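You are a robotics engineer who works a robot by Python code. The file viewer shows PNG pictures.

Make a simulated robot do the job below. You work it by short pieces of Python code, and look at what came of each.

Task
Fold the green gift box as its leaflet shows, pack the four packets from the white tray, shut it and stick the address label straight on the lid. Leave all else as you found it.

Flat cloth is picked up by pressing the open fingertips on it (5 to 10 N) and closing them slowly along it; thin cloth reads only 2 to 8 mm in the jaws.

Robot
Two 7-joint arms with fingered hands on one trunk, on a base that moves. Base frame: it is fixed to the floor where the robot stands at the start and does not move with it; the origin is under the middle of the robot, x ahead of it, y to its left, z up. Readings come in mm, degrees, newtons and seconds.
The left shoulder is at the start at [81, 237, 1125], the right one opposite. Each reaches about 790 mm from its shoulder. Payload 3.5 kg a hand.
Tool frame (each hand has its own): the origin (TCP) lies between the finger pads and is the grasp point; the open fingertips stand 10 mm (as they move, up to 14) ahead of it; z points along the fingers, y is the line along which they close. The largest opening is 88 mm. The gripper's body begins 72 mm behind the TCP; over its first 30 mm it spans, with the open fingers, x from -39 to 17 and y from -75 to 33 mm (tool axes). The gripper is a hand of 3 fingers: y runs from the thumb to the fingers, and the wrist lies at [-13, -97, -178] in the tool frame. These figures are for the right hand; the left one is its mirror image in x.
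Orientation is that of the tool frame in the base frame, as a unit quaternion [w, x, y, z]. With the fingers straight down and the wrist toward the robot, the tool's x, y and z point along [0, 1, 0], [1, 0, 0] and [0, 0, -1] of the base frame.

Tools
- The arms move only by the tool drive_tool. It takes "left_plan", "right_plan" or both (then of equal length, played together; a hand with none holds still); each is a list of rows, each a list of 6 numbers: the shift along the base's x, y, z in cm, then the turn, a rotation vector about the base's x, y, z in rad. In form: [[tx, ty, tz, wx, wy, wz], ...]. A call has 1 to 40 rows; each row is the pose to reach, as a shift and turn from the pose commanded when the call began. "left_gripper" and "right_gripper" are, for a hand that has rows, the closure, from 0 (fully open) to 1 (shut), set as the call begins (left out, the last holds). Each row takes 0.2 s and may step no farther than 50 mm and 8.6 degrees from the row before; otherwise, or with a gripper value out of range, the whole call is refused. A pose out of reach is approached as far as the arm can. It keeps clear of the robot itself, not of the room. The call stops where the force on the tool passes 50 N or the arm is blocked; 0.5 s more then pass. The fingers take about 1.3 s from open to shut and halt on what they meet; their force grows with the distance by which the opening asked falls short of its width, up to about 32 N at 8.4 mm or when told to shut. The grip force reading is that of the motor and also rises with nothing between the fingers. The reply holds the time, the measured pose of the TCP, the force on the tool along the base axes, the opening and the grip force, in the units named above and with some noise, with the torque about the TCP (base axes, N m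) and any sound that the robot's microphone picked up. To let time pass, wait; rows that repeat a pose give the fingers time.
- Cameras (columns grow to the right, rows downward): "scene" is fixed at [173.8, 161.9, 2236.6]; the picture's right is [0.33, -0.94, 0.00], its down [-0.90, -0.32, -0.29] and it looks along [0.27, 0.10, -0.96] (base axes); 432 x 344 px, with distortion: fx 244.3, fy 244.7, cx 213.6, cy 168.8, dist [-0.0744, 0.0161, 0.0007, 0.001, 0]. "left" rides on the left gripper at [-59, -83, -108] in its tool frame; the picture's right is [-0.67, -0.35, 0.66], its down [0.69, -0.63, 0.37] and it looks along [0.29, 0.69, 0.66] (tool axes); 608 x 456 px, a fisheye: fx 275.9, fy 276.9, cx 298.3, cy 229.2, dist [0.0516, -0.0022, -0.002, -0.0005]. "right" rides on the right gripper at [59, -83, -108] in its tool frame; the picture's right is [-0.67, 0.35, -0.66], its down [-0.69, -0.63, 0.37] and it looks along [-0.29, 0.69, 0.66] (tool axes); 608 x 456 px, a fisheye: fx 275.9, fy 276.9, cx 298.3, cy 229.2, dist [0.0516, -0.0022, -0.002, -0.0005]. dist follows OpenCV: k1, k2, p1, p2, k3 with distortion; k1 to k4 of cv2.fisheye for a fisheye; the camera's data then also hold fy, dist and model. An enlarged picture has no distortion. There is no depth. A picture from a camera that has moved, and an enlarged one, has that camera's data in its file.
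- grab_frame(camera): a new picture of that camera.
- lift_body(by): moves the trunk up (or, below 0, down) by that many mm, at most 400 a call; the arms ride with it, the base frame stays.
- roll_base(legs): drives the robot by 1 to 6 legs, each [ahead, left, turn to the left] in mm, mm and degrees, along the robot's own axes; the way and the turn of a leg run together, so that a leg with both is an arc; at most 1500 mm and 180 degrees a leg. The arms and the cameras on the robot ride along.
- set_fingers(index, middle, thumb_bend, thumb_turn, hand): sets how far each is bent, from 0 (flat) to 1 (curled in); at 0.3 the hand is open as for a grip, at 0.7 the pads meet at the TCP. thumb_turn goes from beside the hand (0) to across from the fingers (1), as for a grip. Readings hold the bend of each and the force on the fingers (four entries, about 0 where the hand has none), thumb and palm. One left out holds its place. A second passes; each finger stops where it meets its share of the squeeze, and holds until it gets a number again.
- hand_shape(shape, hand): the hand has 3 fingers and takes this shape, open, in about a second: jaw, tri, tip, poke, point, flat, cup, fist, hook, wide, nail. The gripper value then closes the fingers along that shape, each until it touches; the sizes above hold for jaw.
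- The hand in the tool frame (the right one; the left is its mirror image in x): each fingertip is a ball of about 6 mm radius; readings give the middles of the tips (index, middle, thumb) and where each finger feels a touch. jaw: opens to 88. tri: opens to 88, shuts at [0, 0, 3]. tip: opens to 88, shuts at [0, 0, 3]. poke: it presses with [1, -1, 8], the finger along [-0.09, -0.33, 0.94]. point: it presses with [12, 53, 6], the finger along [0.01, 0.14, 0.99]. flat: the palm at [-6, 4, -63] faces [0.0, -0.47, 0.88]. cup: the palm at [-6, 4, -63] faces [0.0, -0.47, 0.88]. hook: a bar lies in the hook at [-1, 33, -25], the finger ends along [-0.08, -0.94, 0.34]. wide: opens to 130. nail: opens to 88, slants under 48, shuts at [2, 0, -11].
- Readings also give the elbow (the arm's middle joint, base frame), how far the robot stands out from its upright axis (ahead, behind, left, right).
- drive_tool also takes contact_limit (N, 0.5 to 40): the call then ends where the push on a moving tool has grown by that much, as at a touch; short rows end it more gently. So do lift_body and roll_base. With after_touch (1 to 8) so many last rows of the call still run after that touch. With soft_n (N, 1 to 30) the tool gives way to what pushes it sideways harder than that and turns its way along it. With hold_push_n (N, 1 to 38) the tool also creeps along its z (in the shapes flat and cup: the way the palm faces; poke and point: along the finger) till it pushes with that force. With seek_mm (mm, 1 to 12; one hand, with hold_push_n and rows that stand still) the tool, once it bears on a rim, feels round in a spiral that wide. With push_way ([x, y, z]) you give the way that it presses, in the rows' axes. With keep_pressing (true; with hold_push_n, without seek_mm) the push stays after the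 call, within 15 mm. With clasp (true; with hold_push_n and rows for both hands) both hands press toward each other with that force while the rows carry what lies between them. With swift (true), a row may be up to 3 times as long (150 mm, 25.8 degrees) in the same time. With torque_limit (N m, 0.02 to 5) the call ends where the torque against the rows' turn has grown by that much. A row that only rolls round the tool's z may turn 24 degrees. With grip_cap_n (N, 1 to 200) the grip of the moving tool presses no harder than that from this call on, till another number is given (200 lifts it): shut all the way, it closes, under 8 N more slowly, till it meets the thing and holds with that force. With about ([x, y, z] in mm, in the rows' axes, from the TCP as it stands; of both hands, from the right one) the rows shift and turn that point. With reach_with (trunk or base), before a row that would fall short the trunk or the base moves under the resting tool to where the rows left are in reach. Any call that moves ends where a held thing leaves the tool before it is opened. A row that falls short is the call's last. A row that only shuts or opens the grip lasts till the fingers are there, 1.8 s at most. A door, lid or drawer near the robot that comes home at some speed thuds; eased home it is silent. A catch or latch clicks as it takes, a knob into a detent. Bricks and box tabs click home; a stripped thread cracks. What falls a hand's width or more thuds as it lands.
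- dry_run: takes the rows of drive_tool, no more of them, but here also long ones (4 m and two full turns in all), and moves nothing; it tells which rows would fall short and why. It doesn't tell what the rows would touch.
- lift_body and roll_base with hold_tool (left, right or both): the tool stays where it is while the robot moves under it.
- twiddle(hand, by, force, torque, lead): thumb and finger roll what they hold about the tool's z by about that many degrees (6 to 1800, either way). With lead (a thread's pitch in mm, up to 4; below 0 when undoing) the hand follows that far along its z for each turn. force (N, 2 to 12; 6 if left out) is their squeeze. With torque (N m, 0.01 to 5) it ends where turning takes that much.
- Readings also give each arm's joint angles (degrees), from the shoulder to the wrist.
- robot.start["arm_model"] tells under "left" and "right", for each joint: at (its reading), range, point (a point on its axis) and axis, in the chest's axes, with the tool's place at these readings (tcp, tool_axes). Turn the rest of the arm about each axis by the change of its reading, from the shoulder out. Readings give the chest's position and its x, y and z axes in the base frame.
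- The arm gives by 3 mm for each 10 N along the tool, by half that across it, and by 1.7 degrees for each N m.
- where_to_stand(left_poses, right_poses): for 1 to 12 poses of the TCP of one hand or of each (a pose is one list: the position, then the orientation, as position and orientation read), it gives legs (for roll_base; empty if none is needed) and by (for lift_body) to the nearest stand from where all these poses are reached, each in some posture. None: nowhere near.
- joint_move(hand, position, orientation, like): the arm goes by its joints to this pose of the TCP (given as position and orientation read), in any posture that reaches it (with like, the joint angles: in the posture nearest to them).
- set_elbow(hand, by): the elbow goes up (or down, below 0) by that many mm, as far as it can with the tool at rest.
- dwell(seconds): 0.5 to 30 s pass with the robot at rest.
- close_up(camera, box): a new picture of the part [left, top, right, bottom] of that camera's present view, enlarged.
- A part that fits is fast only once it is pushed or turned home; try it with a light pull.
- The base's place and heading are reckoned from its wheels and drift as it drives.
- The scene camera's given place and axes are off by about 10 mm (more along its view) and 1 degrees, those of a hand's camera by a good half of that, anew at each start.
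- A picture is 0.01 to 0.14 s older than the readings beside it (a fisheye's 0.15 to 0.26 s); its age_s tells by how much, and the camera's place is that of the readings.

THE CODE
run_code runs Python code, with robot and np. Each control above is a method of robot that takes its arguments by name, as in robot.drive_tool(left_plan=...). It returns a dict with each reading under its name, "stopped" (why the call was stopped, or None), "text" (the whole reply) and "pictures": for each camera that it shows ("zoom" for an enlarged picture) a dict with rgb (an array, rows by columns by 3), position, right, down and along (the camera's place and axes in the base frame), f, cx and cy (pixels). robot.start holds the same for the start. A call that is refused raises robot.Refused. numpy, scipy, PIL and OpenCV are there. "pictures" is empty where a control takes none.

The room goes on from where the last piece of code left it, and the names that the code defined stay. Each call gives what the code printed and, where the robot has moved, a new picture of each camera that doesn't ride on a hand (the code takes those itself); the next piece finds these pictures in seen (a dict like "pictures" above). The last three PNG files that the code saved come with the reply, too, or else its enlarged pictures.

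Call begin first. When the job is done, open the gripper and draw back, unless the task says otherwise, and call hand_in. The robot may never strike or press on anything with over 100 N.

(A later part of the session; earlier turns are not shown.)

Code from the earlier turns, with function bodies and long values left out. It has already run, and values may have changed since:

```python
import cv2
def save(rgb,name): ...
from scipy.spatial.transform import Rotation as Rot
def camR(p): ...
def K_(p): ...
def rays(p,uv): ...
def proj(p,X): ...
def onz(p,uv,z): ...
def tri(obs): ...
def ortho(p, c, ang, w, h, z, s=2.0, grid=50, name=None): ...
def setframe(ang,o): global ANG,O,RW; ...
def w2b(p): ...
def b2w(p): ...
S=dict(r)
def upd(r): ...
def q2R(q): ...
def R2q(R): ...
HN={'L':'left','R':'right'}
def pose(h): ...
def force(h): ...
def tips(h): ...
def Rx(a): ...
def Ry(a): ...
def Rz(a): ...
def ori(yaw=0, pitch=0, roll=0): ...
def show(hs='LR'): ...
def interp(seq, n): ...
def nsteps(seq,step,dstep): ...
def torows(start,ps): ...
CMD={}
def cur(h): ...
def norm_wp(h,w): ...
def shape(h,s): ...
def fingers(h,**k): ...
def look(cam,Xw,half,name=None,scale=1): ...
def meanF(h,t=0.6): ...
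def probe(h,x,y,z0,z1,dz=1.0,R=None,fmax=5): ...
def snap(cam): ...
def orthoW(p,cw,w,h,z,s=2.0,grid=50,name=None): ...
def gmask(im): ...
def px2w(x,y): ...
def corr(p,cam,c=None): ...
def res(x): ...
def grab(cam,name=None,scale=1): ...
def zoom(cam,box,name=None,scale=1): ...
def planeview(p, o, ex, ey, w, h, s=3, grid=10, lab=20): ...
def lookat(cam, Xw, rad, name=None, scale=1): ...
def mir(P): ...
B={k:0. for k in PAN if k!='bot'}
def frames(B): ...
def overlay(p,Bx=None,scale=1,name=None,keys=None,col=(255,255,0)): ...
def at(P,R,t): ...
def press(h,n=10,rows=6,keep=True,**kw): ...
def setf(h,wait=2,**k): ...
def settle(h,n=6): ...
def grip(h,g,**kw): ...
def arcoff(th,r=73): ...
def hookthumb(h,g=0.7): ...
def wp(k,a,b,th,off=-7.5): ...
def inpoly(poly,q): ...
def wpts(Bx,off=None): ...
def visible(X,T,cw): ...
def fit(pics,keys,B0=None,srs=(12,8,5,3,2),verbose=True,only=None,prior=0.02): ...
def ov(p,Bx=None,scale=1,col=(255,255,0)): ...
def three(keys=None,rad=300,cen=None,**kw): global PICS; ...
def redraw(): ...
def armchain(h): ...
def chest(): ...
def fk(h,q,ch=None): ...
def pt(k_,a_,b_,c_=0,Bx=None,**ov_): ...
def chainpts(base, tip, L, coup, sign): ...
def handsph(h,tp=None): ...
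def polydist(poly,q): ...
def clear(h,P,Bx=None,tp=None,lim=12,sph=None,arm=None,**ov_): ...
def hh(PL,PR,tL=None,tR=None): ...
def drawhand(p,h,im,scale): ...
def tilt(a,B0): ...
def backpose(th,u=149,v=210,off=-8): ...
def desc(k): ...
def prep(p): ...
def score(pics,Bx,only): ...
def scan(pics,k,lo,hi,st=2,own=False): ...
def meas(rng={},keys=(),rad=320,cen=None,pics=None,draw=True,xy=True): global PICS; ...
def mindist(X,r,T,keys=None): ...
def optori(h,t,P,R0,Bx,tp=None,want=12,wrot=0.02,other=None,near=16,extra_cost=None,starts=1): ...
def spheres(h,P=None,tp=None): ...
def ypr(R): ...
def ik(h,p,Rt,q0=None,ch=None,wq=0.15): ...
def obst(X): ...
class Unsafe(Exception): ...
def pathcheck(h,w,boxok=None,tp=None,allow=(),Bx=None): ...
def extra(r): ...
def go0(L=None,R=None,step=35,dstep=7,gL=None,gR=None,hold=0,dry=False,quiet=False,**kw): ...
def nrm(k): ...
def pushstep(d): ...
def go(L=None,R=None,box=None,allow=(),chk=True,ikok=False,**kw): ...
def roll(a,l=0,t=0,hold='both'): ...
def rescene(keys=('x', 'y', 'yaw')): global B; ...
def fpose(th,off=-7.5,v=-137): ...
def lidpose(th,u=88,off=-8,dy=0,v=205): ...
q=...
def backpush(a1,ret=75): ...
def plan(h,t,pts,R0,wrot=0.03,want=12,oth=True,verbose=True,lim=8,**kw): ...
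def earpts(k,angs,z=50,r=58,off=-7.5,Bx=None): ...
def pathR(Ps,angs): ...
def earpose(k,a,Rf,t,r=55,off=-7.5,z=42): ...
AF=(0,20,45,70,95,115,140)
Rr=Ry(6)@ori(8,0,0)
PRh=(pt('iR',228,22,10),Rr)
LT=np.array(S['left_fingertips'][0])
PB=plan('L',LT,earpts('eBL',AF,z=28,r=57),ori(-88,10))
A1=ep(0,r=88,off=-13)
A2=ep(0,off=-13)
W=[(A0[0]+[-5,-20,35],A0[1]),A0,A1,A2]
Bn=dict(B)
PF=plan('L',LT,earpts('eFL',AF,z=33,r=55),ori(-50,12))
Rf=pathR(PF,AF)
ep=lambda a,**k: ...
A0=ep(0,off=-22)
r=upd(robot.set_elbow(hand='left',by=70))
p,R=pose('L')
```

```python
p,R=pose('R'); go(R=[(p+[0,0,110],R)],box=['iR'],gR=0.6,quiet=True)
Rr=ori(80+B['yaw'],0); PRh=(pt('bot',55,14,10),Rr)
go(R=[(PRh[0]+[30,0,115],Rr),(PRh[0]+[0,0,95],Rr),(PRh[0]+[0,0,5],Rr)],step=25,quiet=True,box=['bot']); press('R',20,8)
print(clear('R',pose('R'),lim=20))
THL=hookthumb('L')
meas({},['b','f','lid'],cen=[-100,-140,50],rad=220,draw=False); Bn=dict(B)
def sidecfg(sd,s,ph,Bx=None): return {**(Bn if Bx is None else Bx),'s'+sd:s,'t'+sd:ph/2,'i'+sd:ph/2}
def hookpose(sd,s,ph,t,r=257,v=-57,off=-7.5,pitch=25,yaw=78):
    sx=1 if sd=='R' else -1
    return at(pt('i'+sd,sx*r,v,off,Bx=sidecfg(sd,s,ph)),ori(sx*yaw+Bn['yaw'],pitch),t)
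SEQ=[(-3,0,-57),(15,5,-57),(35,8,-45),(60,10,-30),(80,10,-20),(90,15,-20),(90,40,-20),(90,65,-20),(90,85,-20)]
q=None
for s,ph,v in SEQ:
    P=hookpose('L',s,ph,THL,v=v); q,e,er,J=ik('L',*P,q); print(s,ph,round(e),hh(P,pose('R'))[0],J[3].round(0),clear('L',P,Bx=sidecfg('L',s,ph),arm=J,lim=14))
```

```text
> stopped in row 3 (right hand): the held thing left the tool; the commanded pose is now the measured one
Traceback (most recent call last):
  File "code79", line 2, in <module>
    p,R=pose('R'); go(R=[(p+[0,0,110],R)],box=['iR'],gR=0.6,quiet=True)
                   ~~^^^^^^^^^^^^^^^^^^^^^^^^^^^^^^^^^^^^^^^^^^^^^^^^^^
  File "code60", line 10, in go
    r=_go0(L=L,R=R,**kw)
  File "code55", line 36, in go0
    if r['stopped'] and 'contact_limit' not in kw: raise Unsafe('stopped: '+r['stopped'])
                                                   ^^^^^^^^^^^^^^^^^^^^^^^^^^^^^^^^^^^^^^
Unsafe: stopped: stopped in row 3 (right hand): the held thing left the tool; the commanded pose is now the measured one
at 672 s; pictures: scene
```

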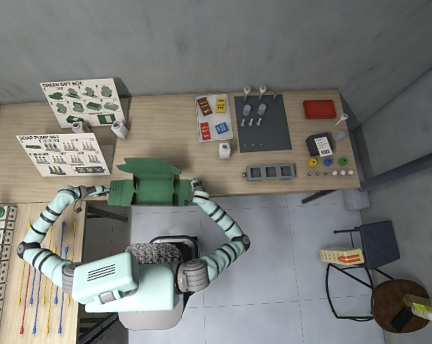

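```python
CARRY={'L':False,'R':False}
def go0(L=None,R=None,step=35,dstep=7,gL=None,gR=None,hold=0,dry=False,quiet=False,**kw):
    seqs={h:norm_wp(h,w) for h,w in (('L',L),('R',R)) if w is not None}
    m=max(len(s) for s in seqs.values())
    for s in seqs.values():
        while len(s)<m: s.append(s[-1])
    n=np.max([nsteps(s,step,dstep) for s in seqs.values()],axis=0)
    P={h:interp(s,n)+[s[-1]]*hold for h,s in seqs.items()}
    N=len(next(iter(P.values()))); st={h:s[0] for h,s in seqs.items()}
    if dry:
        idx=np.unique(np.linspace(0,N-1,min(N,40)).round().astype(int))
        r=robot.dry_run(**{HN[h]+'_plan':torows(st[h],[P[h][i] for i in idx]) for h in P}); print(r['text']); return r
    nch=int(np.ceil(N/40)); ch=int(np.ceil(N/nch)); i=0; tries=0
    while i<N:
        a={HN[h]+'_plan':torows(st[h],P[h][i:i+ch]) for h in P}
        if i==0:
            if gL is not None: a['left_gripper']=gL
            if gR is not None: a['right_gripper']=gR
        r=upd(robot.drive_tool(**a,**kw))
        bad=r['stopped'] or any(k in kw for k in('hold_push_n','soft_n'))
        for h in P:
            st[h]=P[h][i:i+ch][-1]
            if bad or np.linalg.norm(pose(h)[0]-st[h][0])>6 or (np.linalg.norm(force(h))<1.5 and np.linalg.norm(pose(h)[0]-st[h][0])>3.0): CMD.pop(h,None); st[h]=pose(h)
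            else: CMD[h]=st[h]
        extra(r)
        if r['stopped'] and 'held thing left' in r['stopped'] and not any(CARRY[h] for h in P) and tries<3:
            tries+=1; h=next(iter(P)); d=[np.linalg.norm(p[0]-st[h][0])+3*np.degrees(Rot.from_matrix(p[1]@st[h][1].T).magnitude()) for p in P[h][i:i+ch]]
            i+=int(np.argmin(d)); continue
        if r['stopped'] or 'out of reach' in r['text']: break
        i+=ch
    if not quiet: show(''.join(P))
    if r['stopped'] and 'contact_limit' not in kw: raise Unsafe('stopped: '+r['stopped'])
    return r
_go0=go0
p,R=pose('R'); go(R=[([p[0],p[1],125],R)],box=['iR'],gR=0.6,quiet=True)
Rr=ori(80+B['yaw'],0); PRh=(pt('bot',55,14,10),Rr)
go(R=[(PRh[0]+[30,0,115],Rr),(PRh[0]+[0,0,95],Rr),(PRh[0]+[0,0,5],Rr)],step=25,quiet=True,box=['bot']); press('R',20,8)
print(clear('R',pose('R'),lim=20))
THL=hookthumb('L')
meas({},['b','f','lid'],cen=[-100,-140,50],rad=220,draw=False); Bn=dict(B)
def sidecfg(sd,s,ph,Bx=None): return {**(Bn if Bx is None else Bx),'s'+sd:s,'t'+sd:ph/2,'i'+sd:ph/2}
def hookpose(sd,s,ph,t,r=257,v=-57,off=-7.5,pitch=25,yaw=78):
    sx=1 if sd=='R' else -1
    return at(pt('i'+sd,sx*r,v,off,Bx=sidecfg(sd,s,ph)),ori(sx*yaw+Bn['yaw'],pitch),t)
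SEQ=[(-3,0,-57),(15,5,-57),(35,8,-45),(60,10,-30),(80,10,-20),(90,15,-20),(90,40,-20),(90,65,-20),(90,85,-20)]
q=None
for s,ph,v in SEQ:
    P=hookpose('L',s,ph,THL,v=v); q,e,er,J=ik('L',*P,q); print(s,ph,round(e),hh(P,pose('R'))[0],J[3].round(0),clear('L',P,Bx=sidecfg('L',s,ph),arm=J,lim=14))
```

```text
R p [  17.1 -155.1   12.7] y [-0.97  0.23 -0.  ] z [ 0.  0. -1.] F [ 1.3  0.3 19.7] w 35.6 gf 0.1 ff [4.1, 4.2, 0.1, 0.0, 11.1, 0.0] el [ 305. -380.  150.] q [ 42  29 -37  92  89 -83  -8]
{'bot:ixT': 0, 'bot:midT': 1, 'bot:thT': 2, 'table:ixT': 3, 'table:midT': 4, 'table:thT': 5, 'bot:mid': 10, 'bot:ix': 11, 'table:mid': 13, 'table:ix': 14, 'bot:th': 17}
L tips [[0.0, 48.1, 2.5], [8.2, -3.0, -40.1], [0.1, -51.8, 1.4]] [0.31, 0.93, 0.36, 0.98] 79.9
L tips [[-1.8, 18.9, -11.7], [8.2, -3.0, -40.1], [-1.7, -20.0, -12.0]] [0.69, 0.93, 0.5, 1.0] 27.1
[[-9.3, 81.2, -21.0], [9.0, 87.6, -15.6], [-1.4, -20.0, -12.2]] [0.0, 0.02, 0.44, 1.0]
{'x': -39.3, 'y': -168.0, 'yaw': -2.9, 'b': 76.0, 'f': 88.5, 'lid': 9.0} n 1296 med 0.57
-3 0 0 176 [-490. -500.  148.] {'iL:thT': 0, 'iL:th': 1, 'table:thT': 11, 'table:th': 13}
15 5 0 178 [-507. -498.  168.] {'iL:thT': 0, 'iL:th': 5}
35 8 0 167 [-512. -479.  184.] {'iL:thT': 0, 'iL:th': 9, 'iL:thb': 14}
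60 10 0 140 [-501. -445.  193.] {'iL:thT': 0}
80 10 0 116 [-481. -417.  193.] {'iL:thT': 0}
90 15 0 97 [-467. -404.  188.] {'iL:thT': 0}
90 40 0 70 [-452. -397.  179.] {'iL:thT': 0, 'iL:th': 13}
90 65 0 46 [-437. -396.  167.] {'iL:thT': 0, 'iL:th': 5}
90 85 0 32 [-428. -399.  156.] {'iL:th': -2, 'iL:thT': -2}
at 688 s; pictures: scene, 871_zoom.png
```

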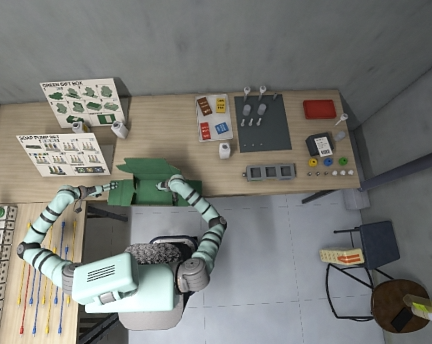

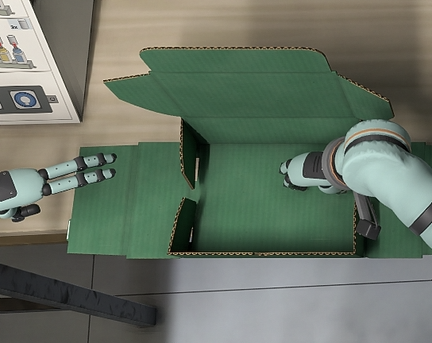

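```python
A0=hookpose('L',0,0,THL,r=295,off=-13); A1=hookpose('L',0,0,THL,r=257,off=-13)
go(L=[(A0[0]+[0,0,70],A0[1]),A0],step=25,quiet=True); go(L=A1,step=8,quiet=True,box=['iL'])
lookat('left',tips('L')[2],70,'d.png')
def hp(s,ph): return hookpose('L',s,ph,THL,v=np.interp(s,[15,35,60,80],[-57,-45,-30,-20]))
go(L=[hp(s,ph) for s,ph in((0,0),(7,3),(15,5),(25,7),(35,8))],step=8,hold=3,box=['iL'],quiet=True); print(force('L'),S['left_finger forces'])
B.update(sidecfg('L',33,10)); meas({'sL':(20,45),'iL':(0,20)},cen=[-130,-160,50],rad=220,draw=False,xy=False)
if B['sL']>22:
    go(L=[hp(s,ph) for s,ph in((47,9),(60,10),(70,11),(80,12),(90,15))],step=8,hold=3,box=['iL'],quiet=True); print(force('L'),S['left_finger forces'])
    B.update(sidecfg('L',87,20)); meas({'sL':(75,95,1),'iL':(0,30)},['b','f'],cen=[-110,-160,70],rad=200)
```

```text
Traceback (most recent call last):
  File "code81", line 3, in <module>
    go(L=[(A0[0]+[0,0,70],A0[1]),A0],step=25,quiet=True); go(L=A1,step=8,quiet=True,box=['iL'])
    ~~^^^^^^^^^^^^^^^^^^^^^^^^^^^^^^^^^^^^^^^^^^^^^^^^^^
  File "code60", line 8, in go
    if bad: raise Unsafe(f'{h} {bad}')
            ^^^^^^^^^^^^^^^^^^^^^^^^^^
Unsafe: L {'table2:cam': 10}
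at 688 s; pictures: none, as the robot has not moved
```

```python
A0=hookpose('L',0,0,THL,r=290,off=-13,pitch=15); A1=hookpose('L',0,0,THL,r=257,off=-13,pitch=15)
go(L=[(A0[0]+[0,0,70],A0[1]),A0],step=25,quiet=True); go(L=A1,step=8,quiet=True,box=['iL'])
lookat('left',tips('L')[2],70,'d.png')
def hp(s,ph): return hookpose('L',s,ph,THL,v=np.interp(s,[15,35,60,80],[-57,-45,-30,-20]),pitch=np.interp(s,[0,20],[15,25]))
go(L=[hp(s,ph) for s,ph in((0,0),(7,3),(15,5),(25,7),(35,8))],step=8,hold=3,box=['iL'],quiet=True); print(force('L'),S['left_finger forces'])
B.update(sidecfg('L',33,10)); meas({'sL':(20,45),'iL':(0,20)},cen=[-130,-160,50],rad=220,draw=False,xy=False)
if B['sL']>22:
    go(L=[hp(s,ph) for s,ph in((47,9),(60,10),(70,11),(80,12),(90,15))],step=8,hold=3,box=['iL'],quiet=True); print(force('L'),S['left_finger forces'])
    B.update(sidecfg('L',87,20)); meas({'sL':(75,95,1),'iL':(0,30)},['b','f'],cen=[-110,-160,70],rad=200)
```

```text
[-0.82 -1.18 -1.1 ] [0.1, 0.1, 0.0, 0.1, 1.0, 0.1]
 scan sL 44.0 25.6 med 20.7
 scan iL 0.0 9.1 med 6.2
{'sL': 46.2, 'iL': -20.3} n 1343 med 0.68
[-1.44 -0.59 -0.4 ] [0.1, 0.0, 0.0, 0.0, 0.8, 0.0]
 scan sL 95.0 49.7 med 37.5
 scan iL 4.0 20.5 med 14.3
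{'x': -40.2, 'y': -168.4, 'yaw': -2.8, 'sL': 97.3, 'iL': 0.7, 'b': 75.9, 'f': 88.3} n 1178 med 0.67
at 701 s; pictures: scene, a.png, b.png, c.png
```

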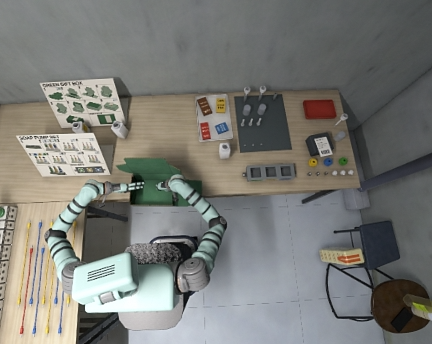

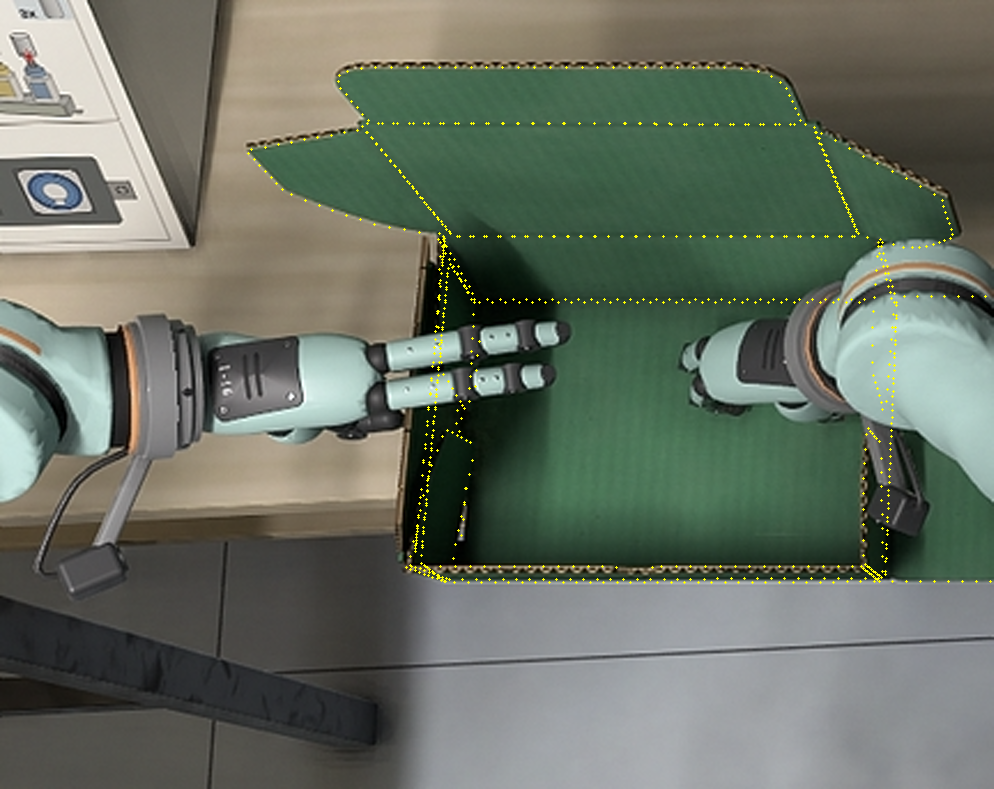

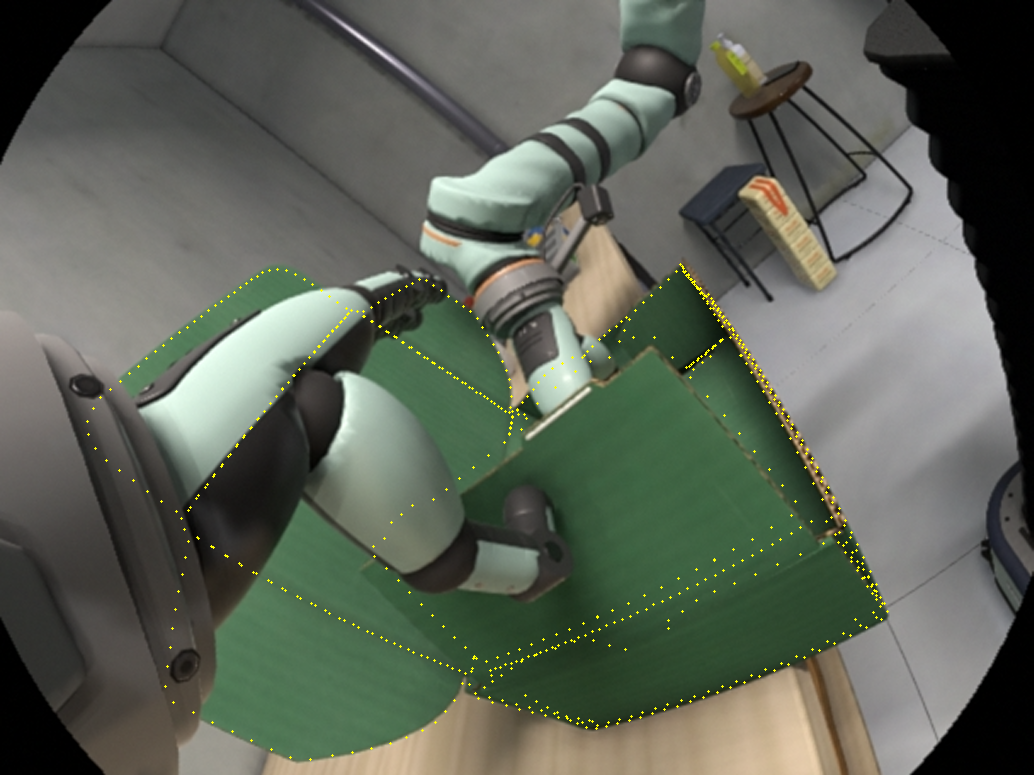

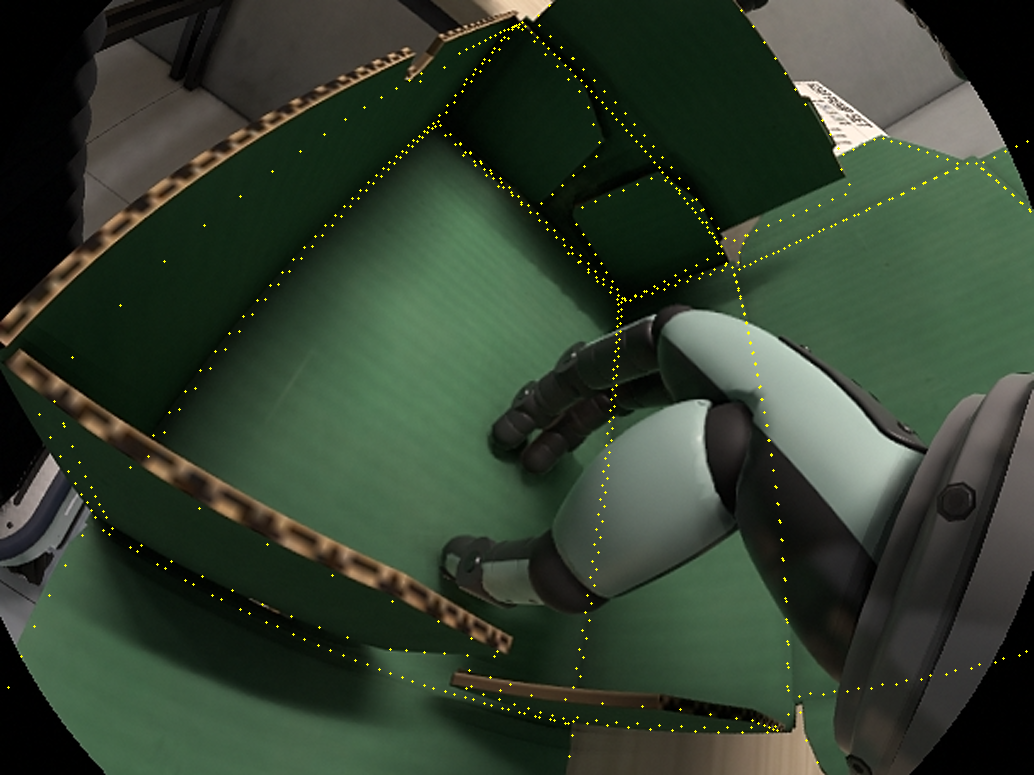

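```python
def bigs(cen,rad,name,scale=2.3,ovl=False):
    z=lookat('scene',cen,rad); save(ov(z,scale=scale) if ovl else cv2.resize(z['rgb'],None,fx=scale,fy=scale,interpolation=cv2.INTER_CUBIC),name); return z
go(L=[hp(90,ph) for ph in(25,35,45,55)],step=6,hold=3,box=['iL'],quiet=True); print(force('L'),S['left_finger forces'],tips('L')[2])
B.update(sidecfg('L',90,52))
bigs([-140,-160,70],130,'a.png'); lookat('right',pt('bot',-110,0,60),110,'b.png',1.6); save(ov(grab('left'),scale=1.7),'c.png')
```

```text
[-2.38 -0.52  2.  ] [0.0, 0.0, 0.0, 0.0, 2.0, 0.1] [-109.87 -184.72  124.37]
at 703 s; pictures: scene, a.png, b.png, c.png
```

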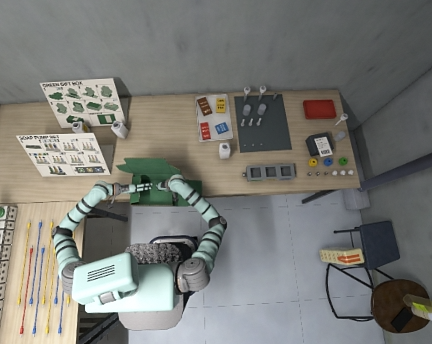

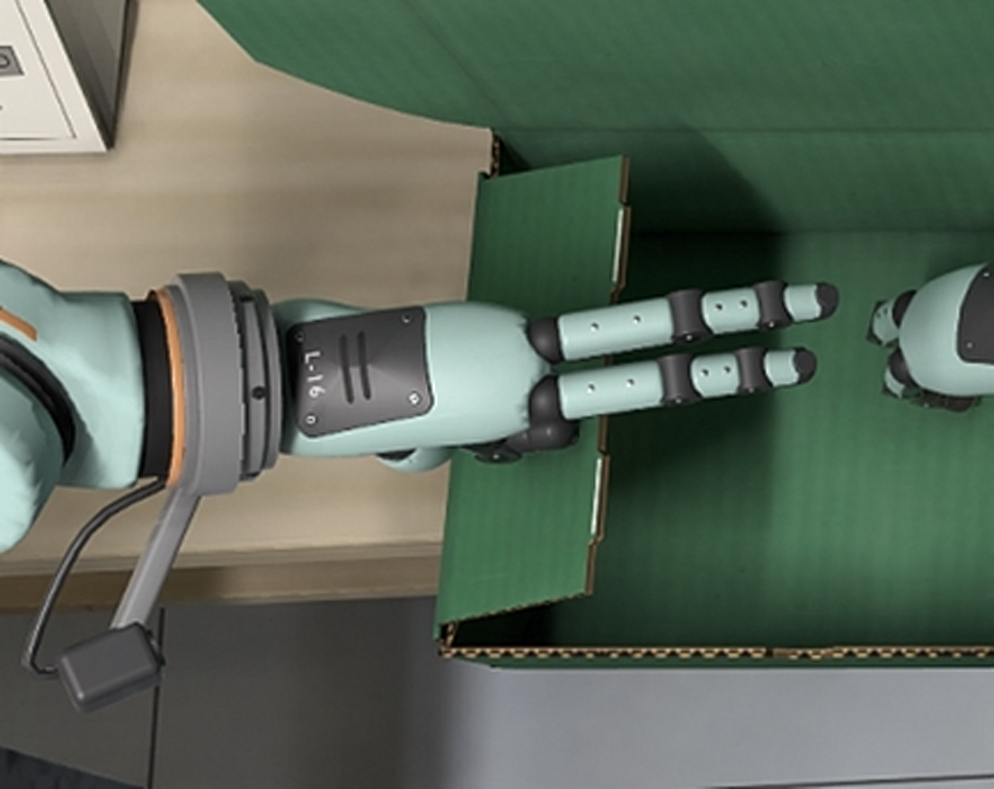

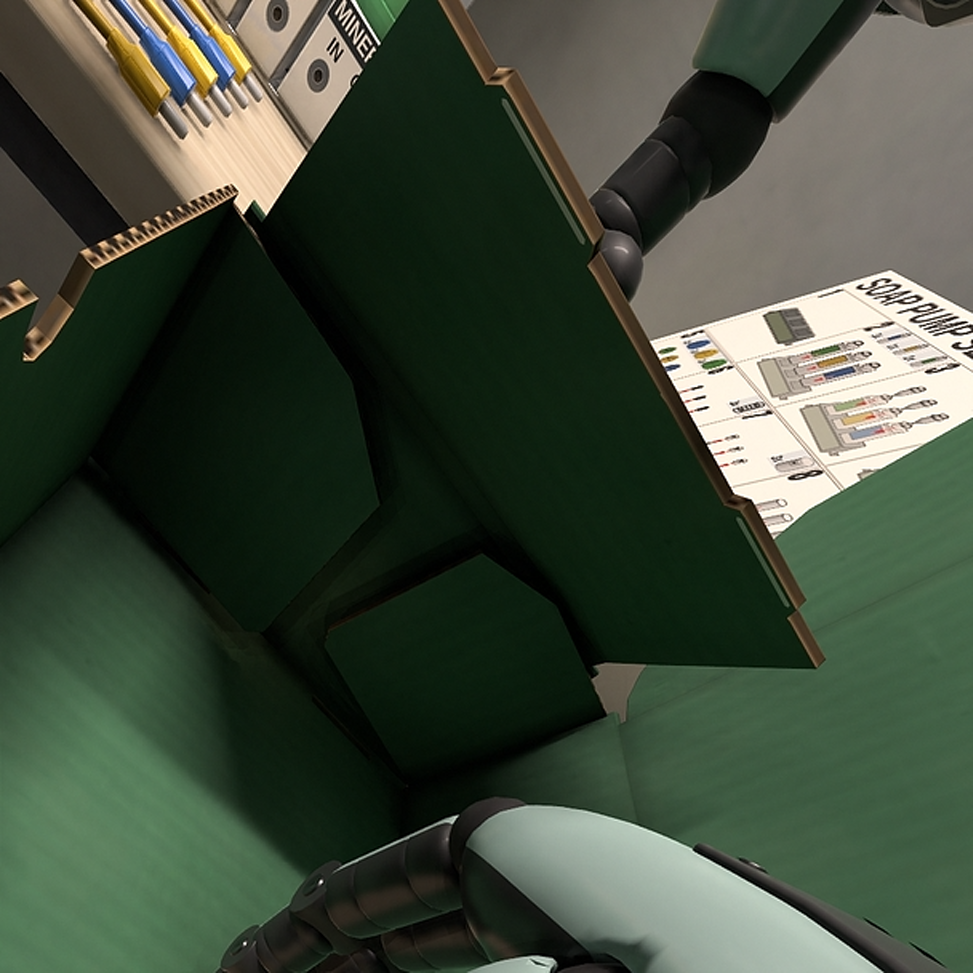

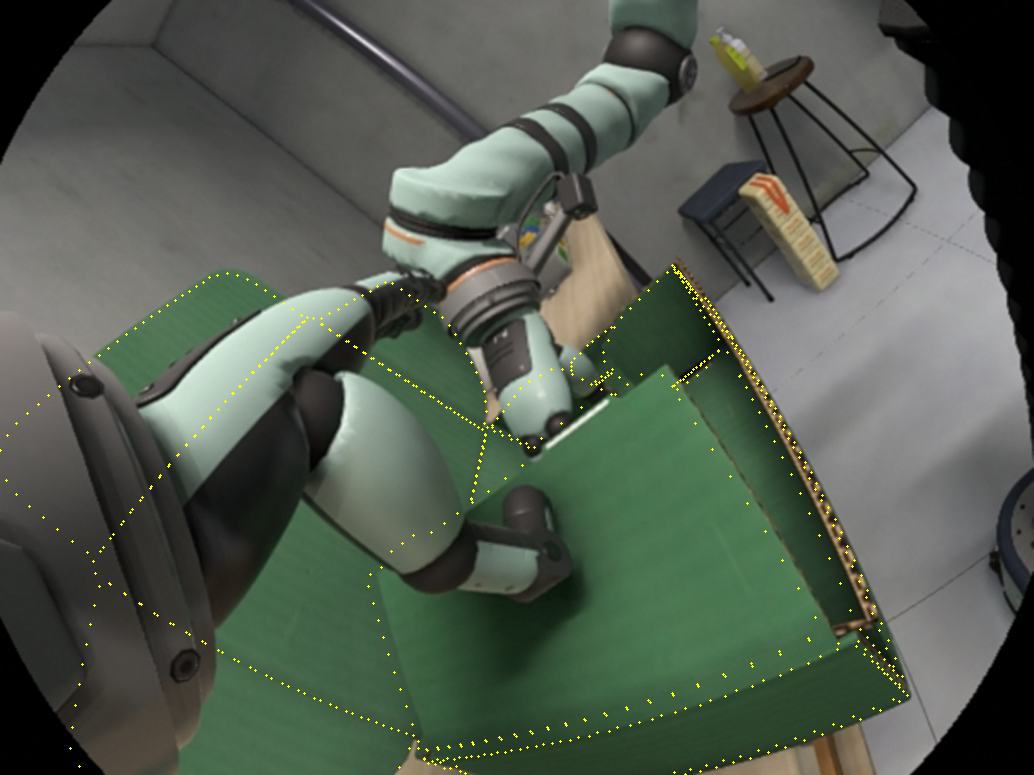

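```python
W=[hookpose('L',90,ph,THL,v=-20,pitch=p_) for ph,p_ in((65,24),(75,22),(85,20),(95,17))]
print([hh(P,pose('R')) for P in W])
go(L=W,step=6,hold=4,box=['iL','tL','sL'],quiet=True); print(force('L'),S['left_finger forces'],tips('L')[2])
B.update(sidecfg('L',90,95))
lookat('right',pt('bot',-100,0,60),110,'d.png',1.6)
go(L=[hookpose('L',s,ph,THL,v=-20,pitch=25,off=o) for s,ph,o in((90,75,-8),(85,60,-10),(70,50,-14),(50,40,-22))],step=10,box=['iL','tL','sL'],quiet=True)
upd(robot.dwell(seconds=1))
B.update(sidecfg('L',55,55))
meas({'sL':(40,80),'iL':(5,60)},['b','f','eBL','eFL'],cen=[-120,-160,70],rad=200)
```

```text
[(45, np.str_('midT'), np.str_('flange')), (37, np.str_('midT'), np.str_('flange')), (23, np.str_('midT'), np.str_('palm')), (7, np.str_('midT'), np.str_('palm'))]
[-1.85 -0.53  4.5 ] [0.0, 0.1, 0.0, 0.0, 4.9, 0.1] [ -93.84 -183.3    82.49]
 scan sL 68.0 50.0 med 30.2
 scan iL 31.0 26.1 med 17.5
{'x': -39.1, 'y': -168.8, 'yaw': -2.8, 'sL': 67.1, 'iL': 32.2, 'b': 76.5, 'f': 88.6, 'eBL': 95.1, 'eFL': 96.2} n 1177 med 0.55
at 711 s; pictures: scene, a.png, b.png, c.png
```

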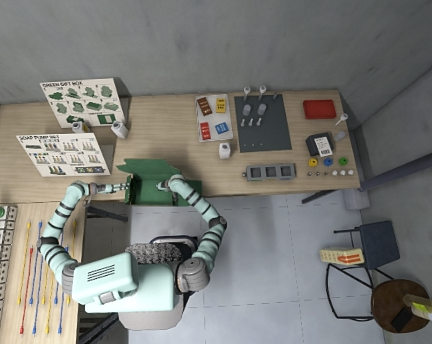

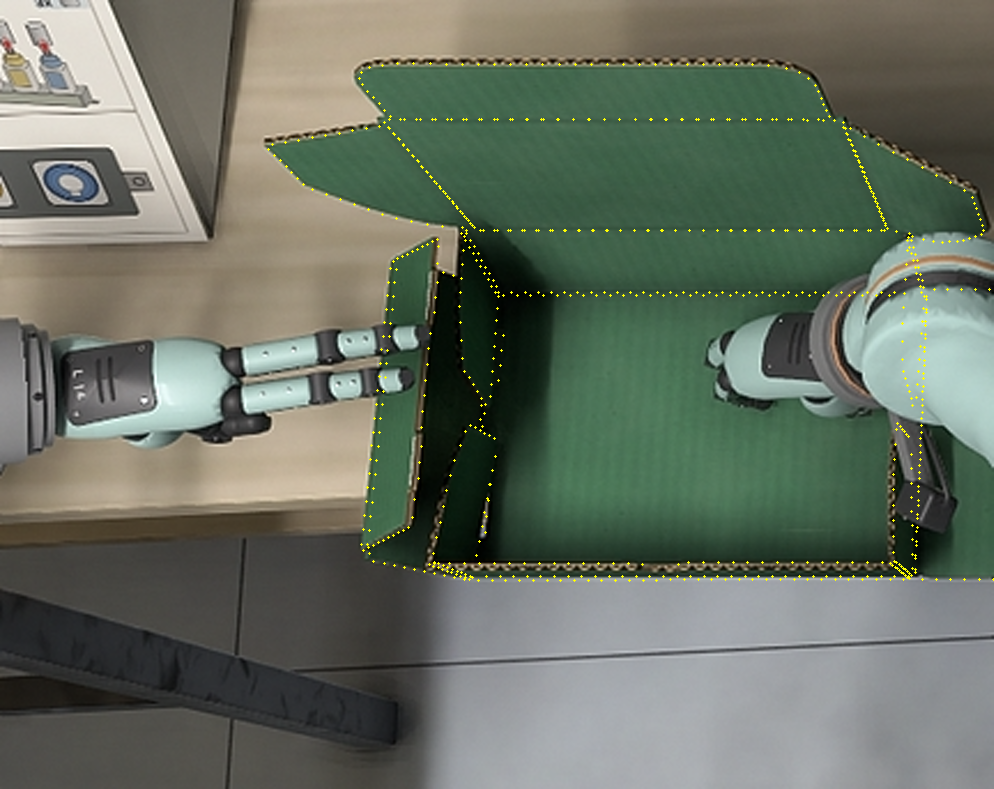

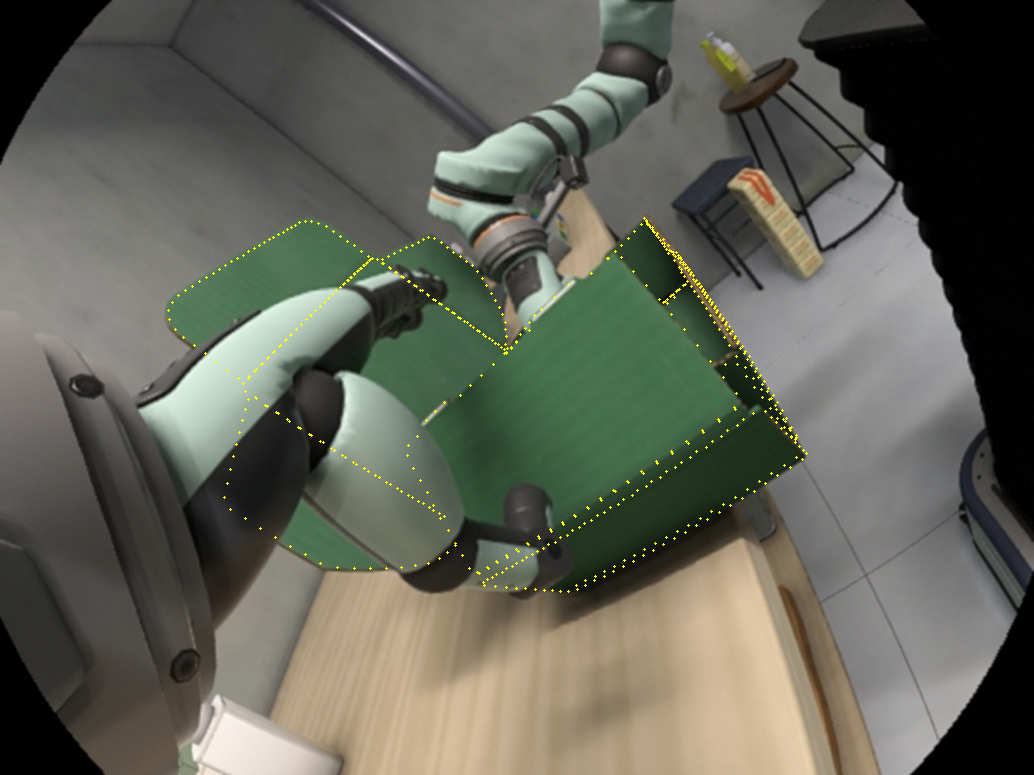

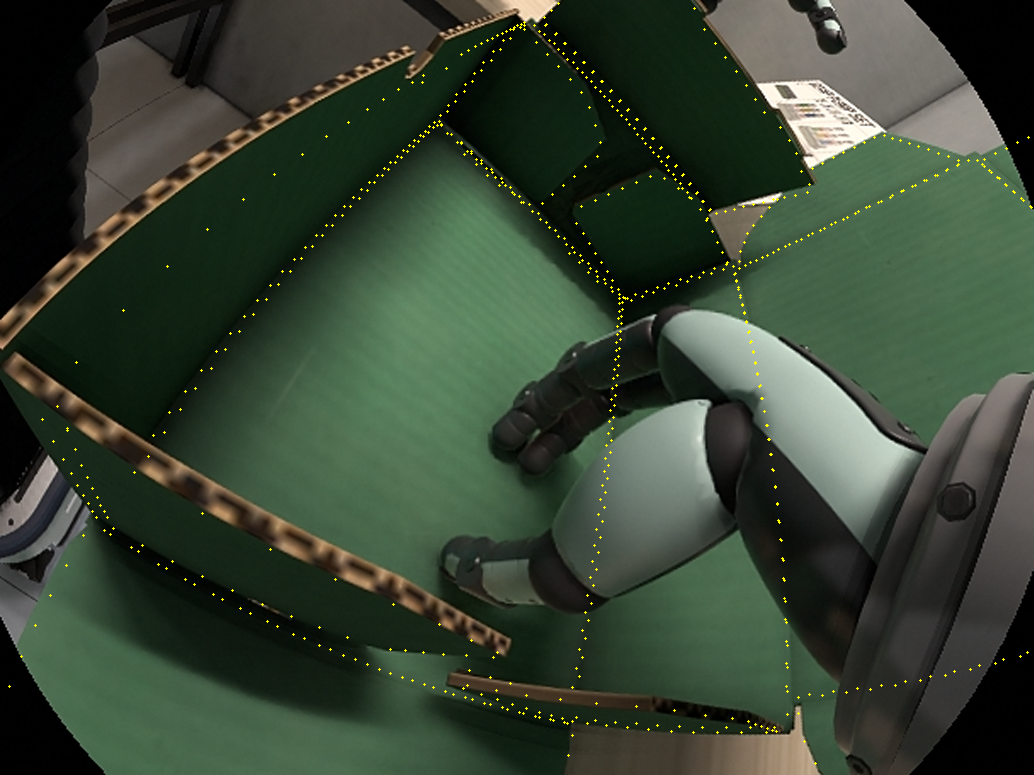

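```python
p,R=pose('L'); go(L=(p+[-25,0,20],R),quiet=True)
shape('L','jaw'); settle('L'); grip('L',0.0)
def jawtips(h,g):
    d=49.6-43.2*g; m=1 if h=='R' else -1
    return np.array([[5*m,d,2.7],[-9*m,d,3],[0,-d-0.5,1.7]])
def rollpose(sd,s,ph,zt=None,rf=50,pitch=None,g=None,v=0,offF=-7.5,offT=-7.5,yaw=90):
    h='R' if sd=='R' else 'L'; sx=1 if sd=='R' else -1; Bx=sidecfg(sd,s,ph)
    F=pt('i'+sd,sx*(197+rf),v,offF,Bx=Bx)
    if zt is not None:
        T=pt('s'+sd,sx*(117+zt),v,offT,Bx=Bx); d=F-T; pitch=np.degrees(np.arctan2(d[2],np.hypot(d[0],d[1]))); g=(49.85-np.linalg.norm(d)/2)/43.2
    R=ori(sx*yaw+Bn['yaw'],pitch); t=jawtips(h,np.clip(g,0,1))[:2].mean(0)
    return at(F,R,t),float(np.clip(g,0,1)),pitch,Bx
Bn=dict(B)
RS=[dict(s=67,ph=60,pitch=38,g=0,offF=-16),dict(s=80,ph=60,pitch=38,g=0),dict(s=90,ph=70,pitch=38,g=0),dict(s=90,ph=88,pitch=36,g=0.1),
    dict(s=90,ph=100,zt=44),dict(s=90,ph=115,zt=42),dict(s=90,ph=130,zt=40),dict(s=90,ph=145,zt=36),dict(s=90,ph=160,zt=32,rf=48),dict(s=90,ph=170,zt=29,rf=47),dict(s=90,ph=180,zt=28,rf=47)]
q=None
for k in RS:
    P,g,pi,Bx=rollpose('L',**k); q,e,er,J=ik('L',*P,q); tp=jawtips('L',g)
    print(k['ph'],round(g,2),round(pi),P[0].round(0),round(e),hh(P,pose('R'),tL=tp)[0],J[3].round(0),clear('L',P,Bx=Bx,tp=tp,arm=J,lim=8))
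```

```text
L tips [[-5.3, 48.7, 1.5], [9.9, 50.3, 3.3], [-0.2, -50.7, 1.3]] [0.31, 0.3, 0.29, 0.97] 85.8
L tips [[-5.3, 48.7, 1.5], [9.9, 50.3, 3.3], [-0.2, -50.7, 1.3]] [0.31, 0.3, 0.29, 0.97] 85.8
60 0.0 38 [-208. -162.   97.] 0 151 [-467. -418.  176.] {}
60 0.0 38 [-174. -164.   90.] 0 117 [-453. -414.  166.] {'iL:ixT': 0, 'iL:midT': 0}
70 0.0 38 [-149. -165.   76.] 0 89 [-439. -411.  156.] {'iL:ixT': 0, 'iL:midT': 0}
88 0.1 36 [-141. -166.   65.] 0 79 [-434. -409.  154.] {'iL:ixT': 0, 'iL:midT': 0}
100 0.34 28 [-134. -166.   65.] 0 75 [-438. -398.  167.] {'iL:ixT': 0, 'iL:midT': 0, 'sL:thT': 1, 'sL:th': 7}
115 0.41 19 [-134. -166.   57.] 0 72 [-440. -386.  180.] {'sL:thT': 0, 'iL:ixT': 0, 'iL:midT': 0, 'sL:th': 5}
130 0.5 11 [-136. -166.   50.] 0 71 [-439. -374.  193.] {'sL:thT': 0, 'iL:ixT': 0, 'iL:midT': 0, 'sL:th': 3, 'tL:th': 5}
145 0.6 4 [-140. -166.   42.] 0 73 [-436. -365.  202.] {'sL:thT': 0, 'iL:ixT': 0, 'iL:midT': 0, 'sL:th': 2, 'tL:th': 4, 'sL:thb': 7, 'tL:thb': 7}
160 0.73 1 [-145. -166.   37.] 0 79 [-436. -363.  205.] {'sL:thT': 0, 'iL:ixT': 0, 'iL:midT': 0, 'sL:th': 3, 'sL:thb': 5, 'tL:th': 5, 'tL:thb': 5}
170 0.82 2 [-149. -165.   34.] 0 85 [-438. -366.  203.] {'sL:thT': 0, 'iL:ixT': 0, 'iL:midT': 0, 'eFL:ixT': 3, 'sL:th': 4, 'eBL:midT': 5, 'sL:thb': 6, 'tL:thb': 6}
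180 0.92 -1 [-153. -165.   32.] 0 90 [-437. -361.  208.] {'eFL:ixT': -5, 'eBL:midT': -3, 'sL:thT': 0, 'iL:ixT': 0, 'iL:midT': 0, 'sL:th': 3, 'eFL:ix': 4, 'eFL:midT': 5, 'sL:midT': 5, 'iL:thT': 5, 'sL:ixT': 6, 'sL:thb': 6, 'tL:thb': 6, 'eBL:mid': 7}
at 715 s; pictures: scene
```

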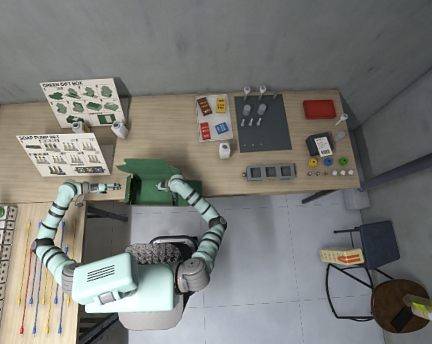

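```python
def rstep(sd,k,cap=15,step=5,**kw):
    h=sd; P,g,pi,Bx=rollpose(sd,**k)
    r=go(**{h:P,'g'+h:g},step=step,dstep=3,hold=3,box=True,quiet=True,grip_cap_n=cap,**kw); n=HN[h]
    B.update({a:Bx[a] for a in('s'+sd,'t'+sd,'i'+sd)})
    print(k['ph'],'g',round(g,2),'F',force(h).round(1),'ff',S[n+'_finger forces'],'w',S[n+'_grip_width'],S[n+'_fingertips'])
    return r
P,g,pi,Bx=rollpose('L',**RS[0]); go(L=[(P[0]+[-25,0,15],P[1]),P],step=15,quiet=True)
for k in RS[1:9]:
    rstep('L',k)
    if np.linalg.norm(force('L'))>12: break
bigs([-140,-160,60],130,'a.png'); lookat('right',pt('bot',-105,0,35),110,'b.png',1.6); save(ov(grab('left'),scale=1.7),'c.png')
```

```text
60 g 0.0 F [-0.4 -0.   0.7] ff [0.0, 0.1, 0.0, 0.0, 0.0, 0.0] w 85.8 [[-5.3, 48.7, 1.5], [9.9, 50.3, 3.3], [-0.2, -50.7, 1.3]]
70 g 0.0 F [-0.6 -0.8  0.9] ff [0.0, 0.4, 0.1, 0.0, 0.0, 0.1] w 85.8 [[-5.3, 48.7, 1.5], [9.9, 50.3, 3.3], [-0.2, -50.7, 1.3]]
88 g 0.1 F [-0.9  0.3  0.7] ff [0.2, 0.8, 0.1, 0.0, 0.0, 0.0] w 79.5 [[-5.2, 47.1, 3.5], [9.5, 45.9, 3.3], [0.2, -47.5, 1.3]]
100 g 0.34 F [-0.8  0.7  0.8] ff [1.1, 0.8, 0.1, 0.0, 1.9, 0.0] w 66.0 [[-4.7, 37.3, 4.0], [9.4, 38.2, 3.2], [-0.7, -36.1, 2.9]]
115 g 0.41 F [-0.8 -0.8  2.7] ff [1.6, 1.9, 0.0, 0.0, 2.6, 0.0] w 53.2 [[-4.1, 34.7, 3.7], [10.0, 36.1, 3.3], [0.2, -32.4, 2.1]]
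130 g 0.5 F [ 0.3 -1.1 13.7] ff [4.5, 9.5, 0.0, 0.0, 2.2, 0.0] w 49.4 [[-5.5, 32.6, 3.3], [8.8, 33.5, 2.9], [0.2, -28.6, 2.1]]
at 728 s; pictures: scene, a.png, b.png, c.png
```

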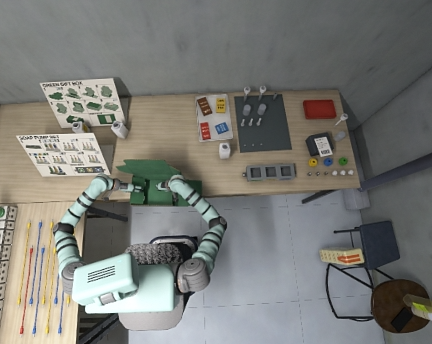

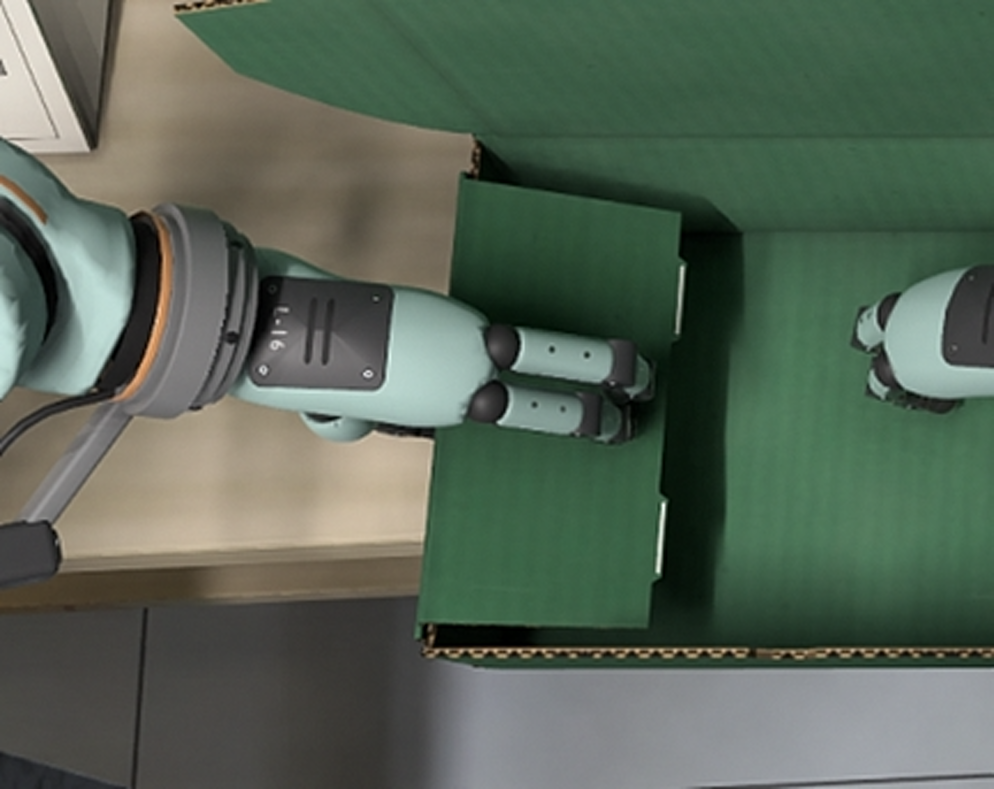

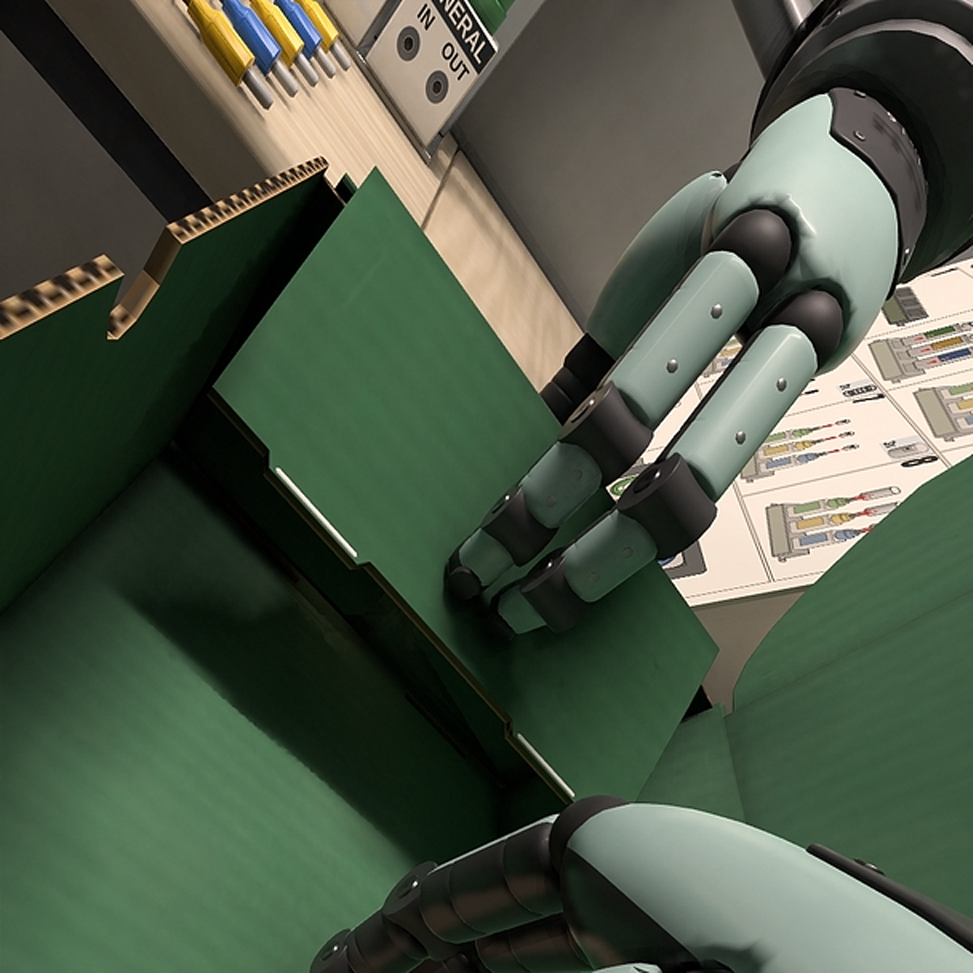

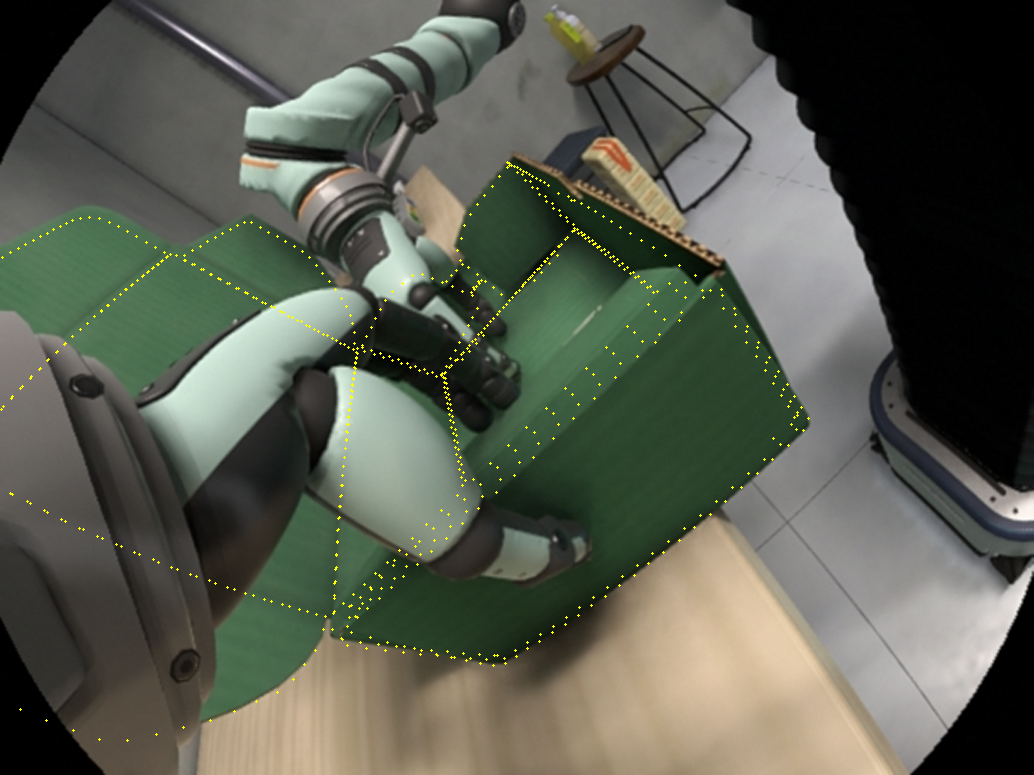

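```python
zr=lookat('right',pt('bot',-105,0,45),110); zl=lookat('left',pt('bot',-115,-40,60),70); zs_=lookat('scene',[-120,-160,60],150)
PICS=[zs_,zl,zr]
best=[]
for t in (0,20,40,60,80,100,120):
    Bx={**B,'tL':t,'iL':120-t}; Bx=fit(PICS,['x','y','yaw','tL','iL','f','b','sL'],B0=Bx,srs=(4,3,2),prior=0.1); best.append((score(PICS,Bx,['iL','tL','sL']),Bx))
print([round(b[0],1) for b in best]); B.update(max(best,key=lambda b:b[0])[1])
lookat('right',pt('bot',-113,-72,72),28,'a.png',1.5); lookat('right',pt('bot',-113,70,72),35,'b.png',1.5); lookat('left',pt('bot',-115,-72,74),22,'c.png',1.5);
```

```text
{'x': -39.5, 'y': -169.1, 'yaw': -3.1, 'tL': 28.6, 'iL': 88.6, 'f': 88.5, 'b': 77.4, 'sL': 89.3} n 718 med 0.51
{'x': -39.5, 'y': -169.1, 'yaw': -3.1, 'tL': 35.5, 'iL': 82.7, 'f': 88.4, 'b': 77.4, 'sL': 89.4} n 729 med 0.55
{'x': -39.5, 'y': -169.1, 'yaw': -3.1, 'tL': 37.3, 'iL': 80.9, 'f': 88.4, 'b': 77.4, 'sL': 89.3} n 728 med 0.54
{'x': -39.5, 'y': -169.0, 'yaw': -3.1, 'tL': 40.9, 'iL': 77.2, 'f': 88.4, 'b': 77.4, 'sL': 89.2} n 721 med 0.52
{'x': -39.5, 'y': -169.1, 'yaw': -3.1, 'tL': 40.8, 'iL': 77.4, 'f': 88.4, 'b': 77.4, 'sL': 89.2} n 723 med 0.52
{'x': -39.5, 'y': -169.0, 'yaw': -3.1, 'tL': 98.2, 'iL': 19.0, 'f': 88.4, 'b': 77.5, 'sL': 90.1} n 645 med 0.6
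{'x': -39.5, 'y': -169.3, 'yaw': -3.0, 'tL': 176.7, 'iL': -59.7, 'f': 88.6, 'b': 77.3, 'sL': 89.1} n 677 med 0.48
[np.float32(58.6), np.float32(58.4), np.float32(58.1), np.float32(57.5), np.float32(57.5), np.float32(45.2), np.float32(42.3)]
at 728 s; pictures: a.png, b.png, c.png
```

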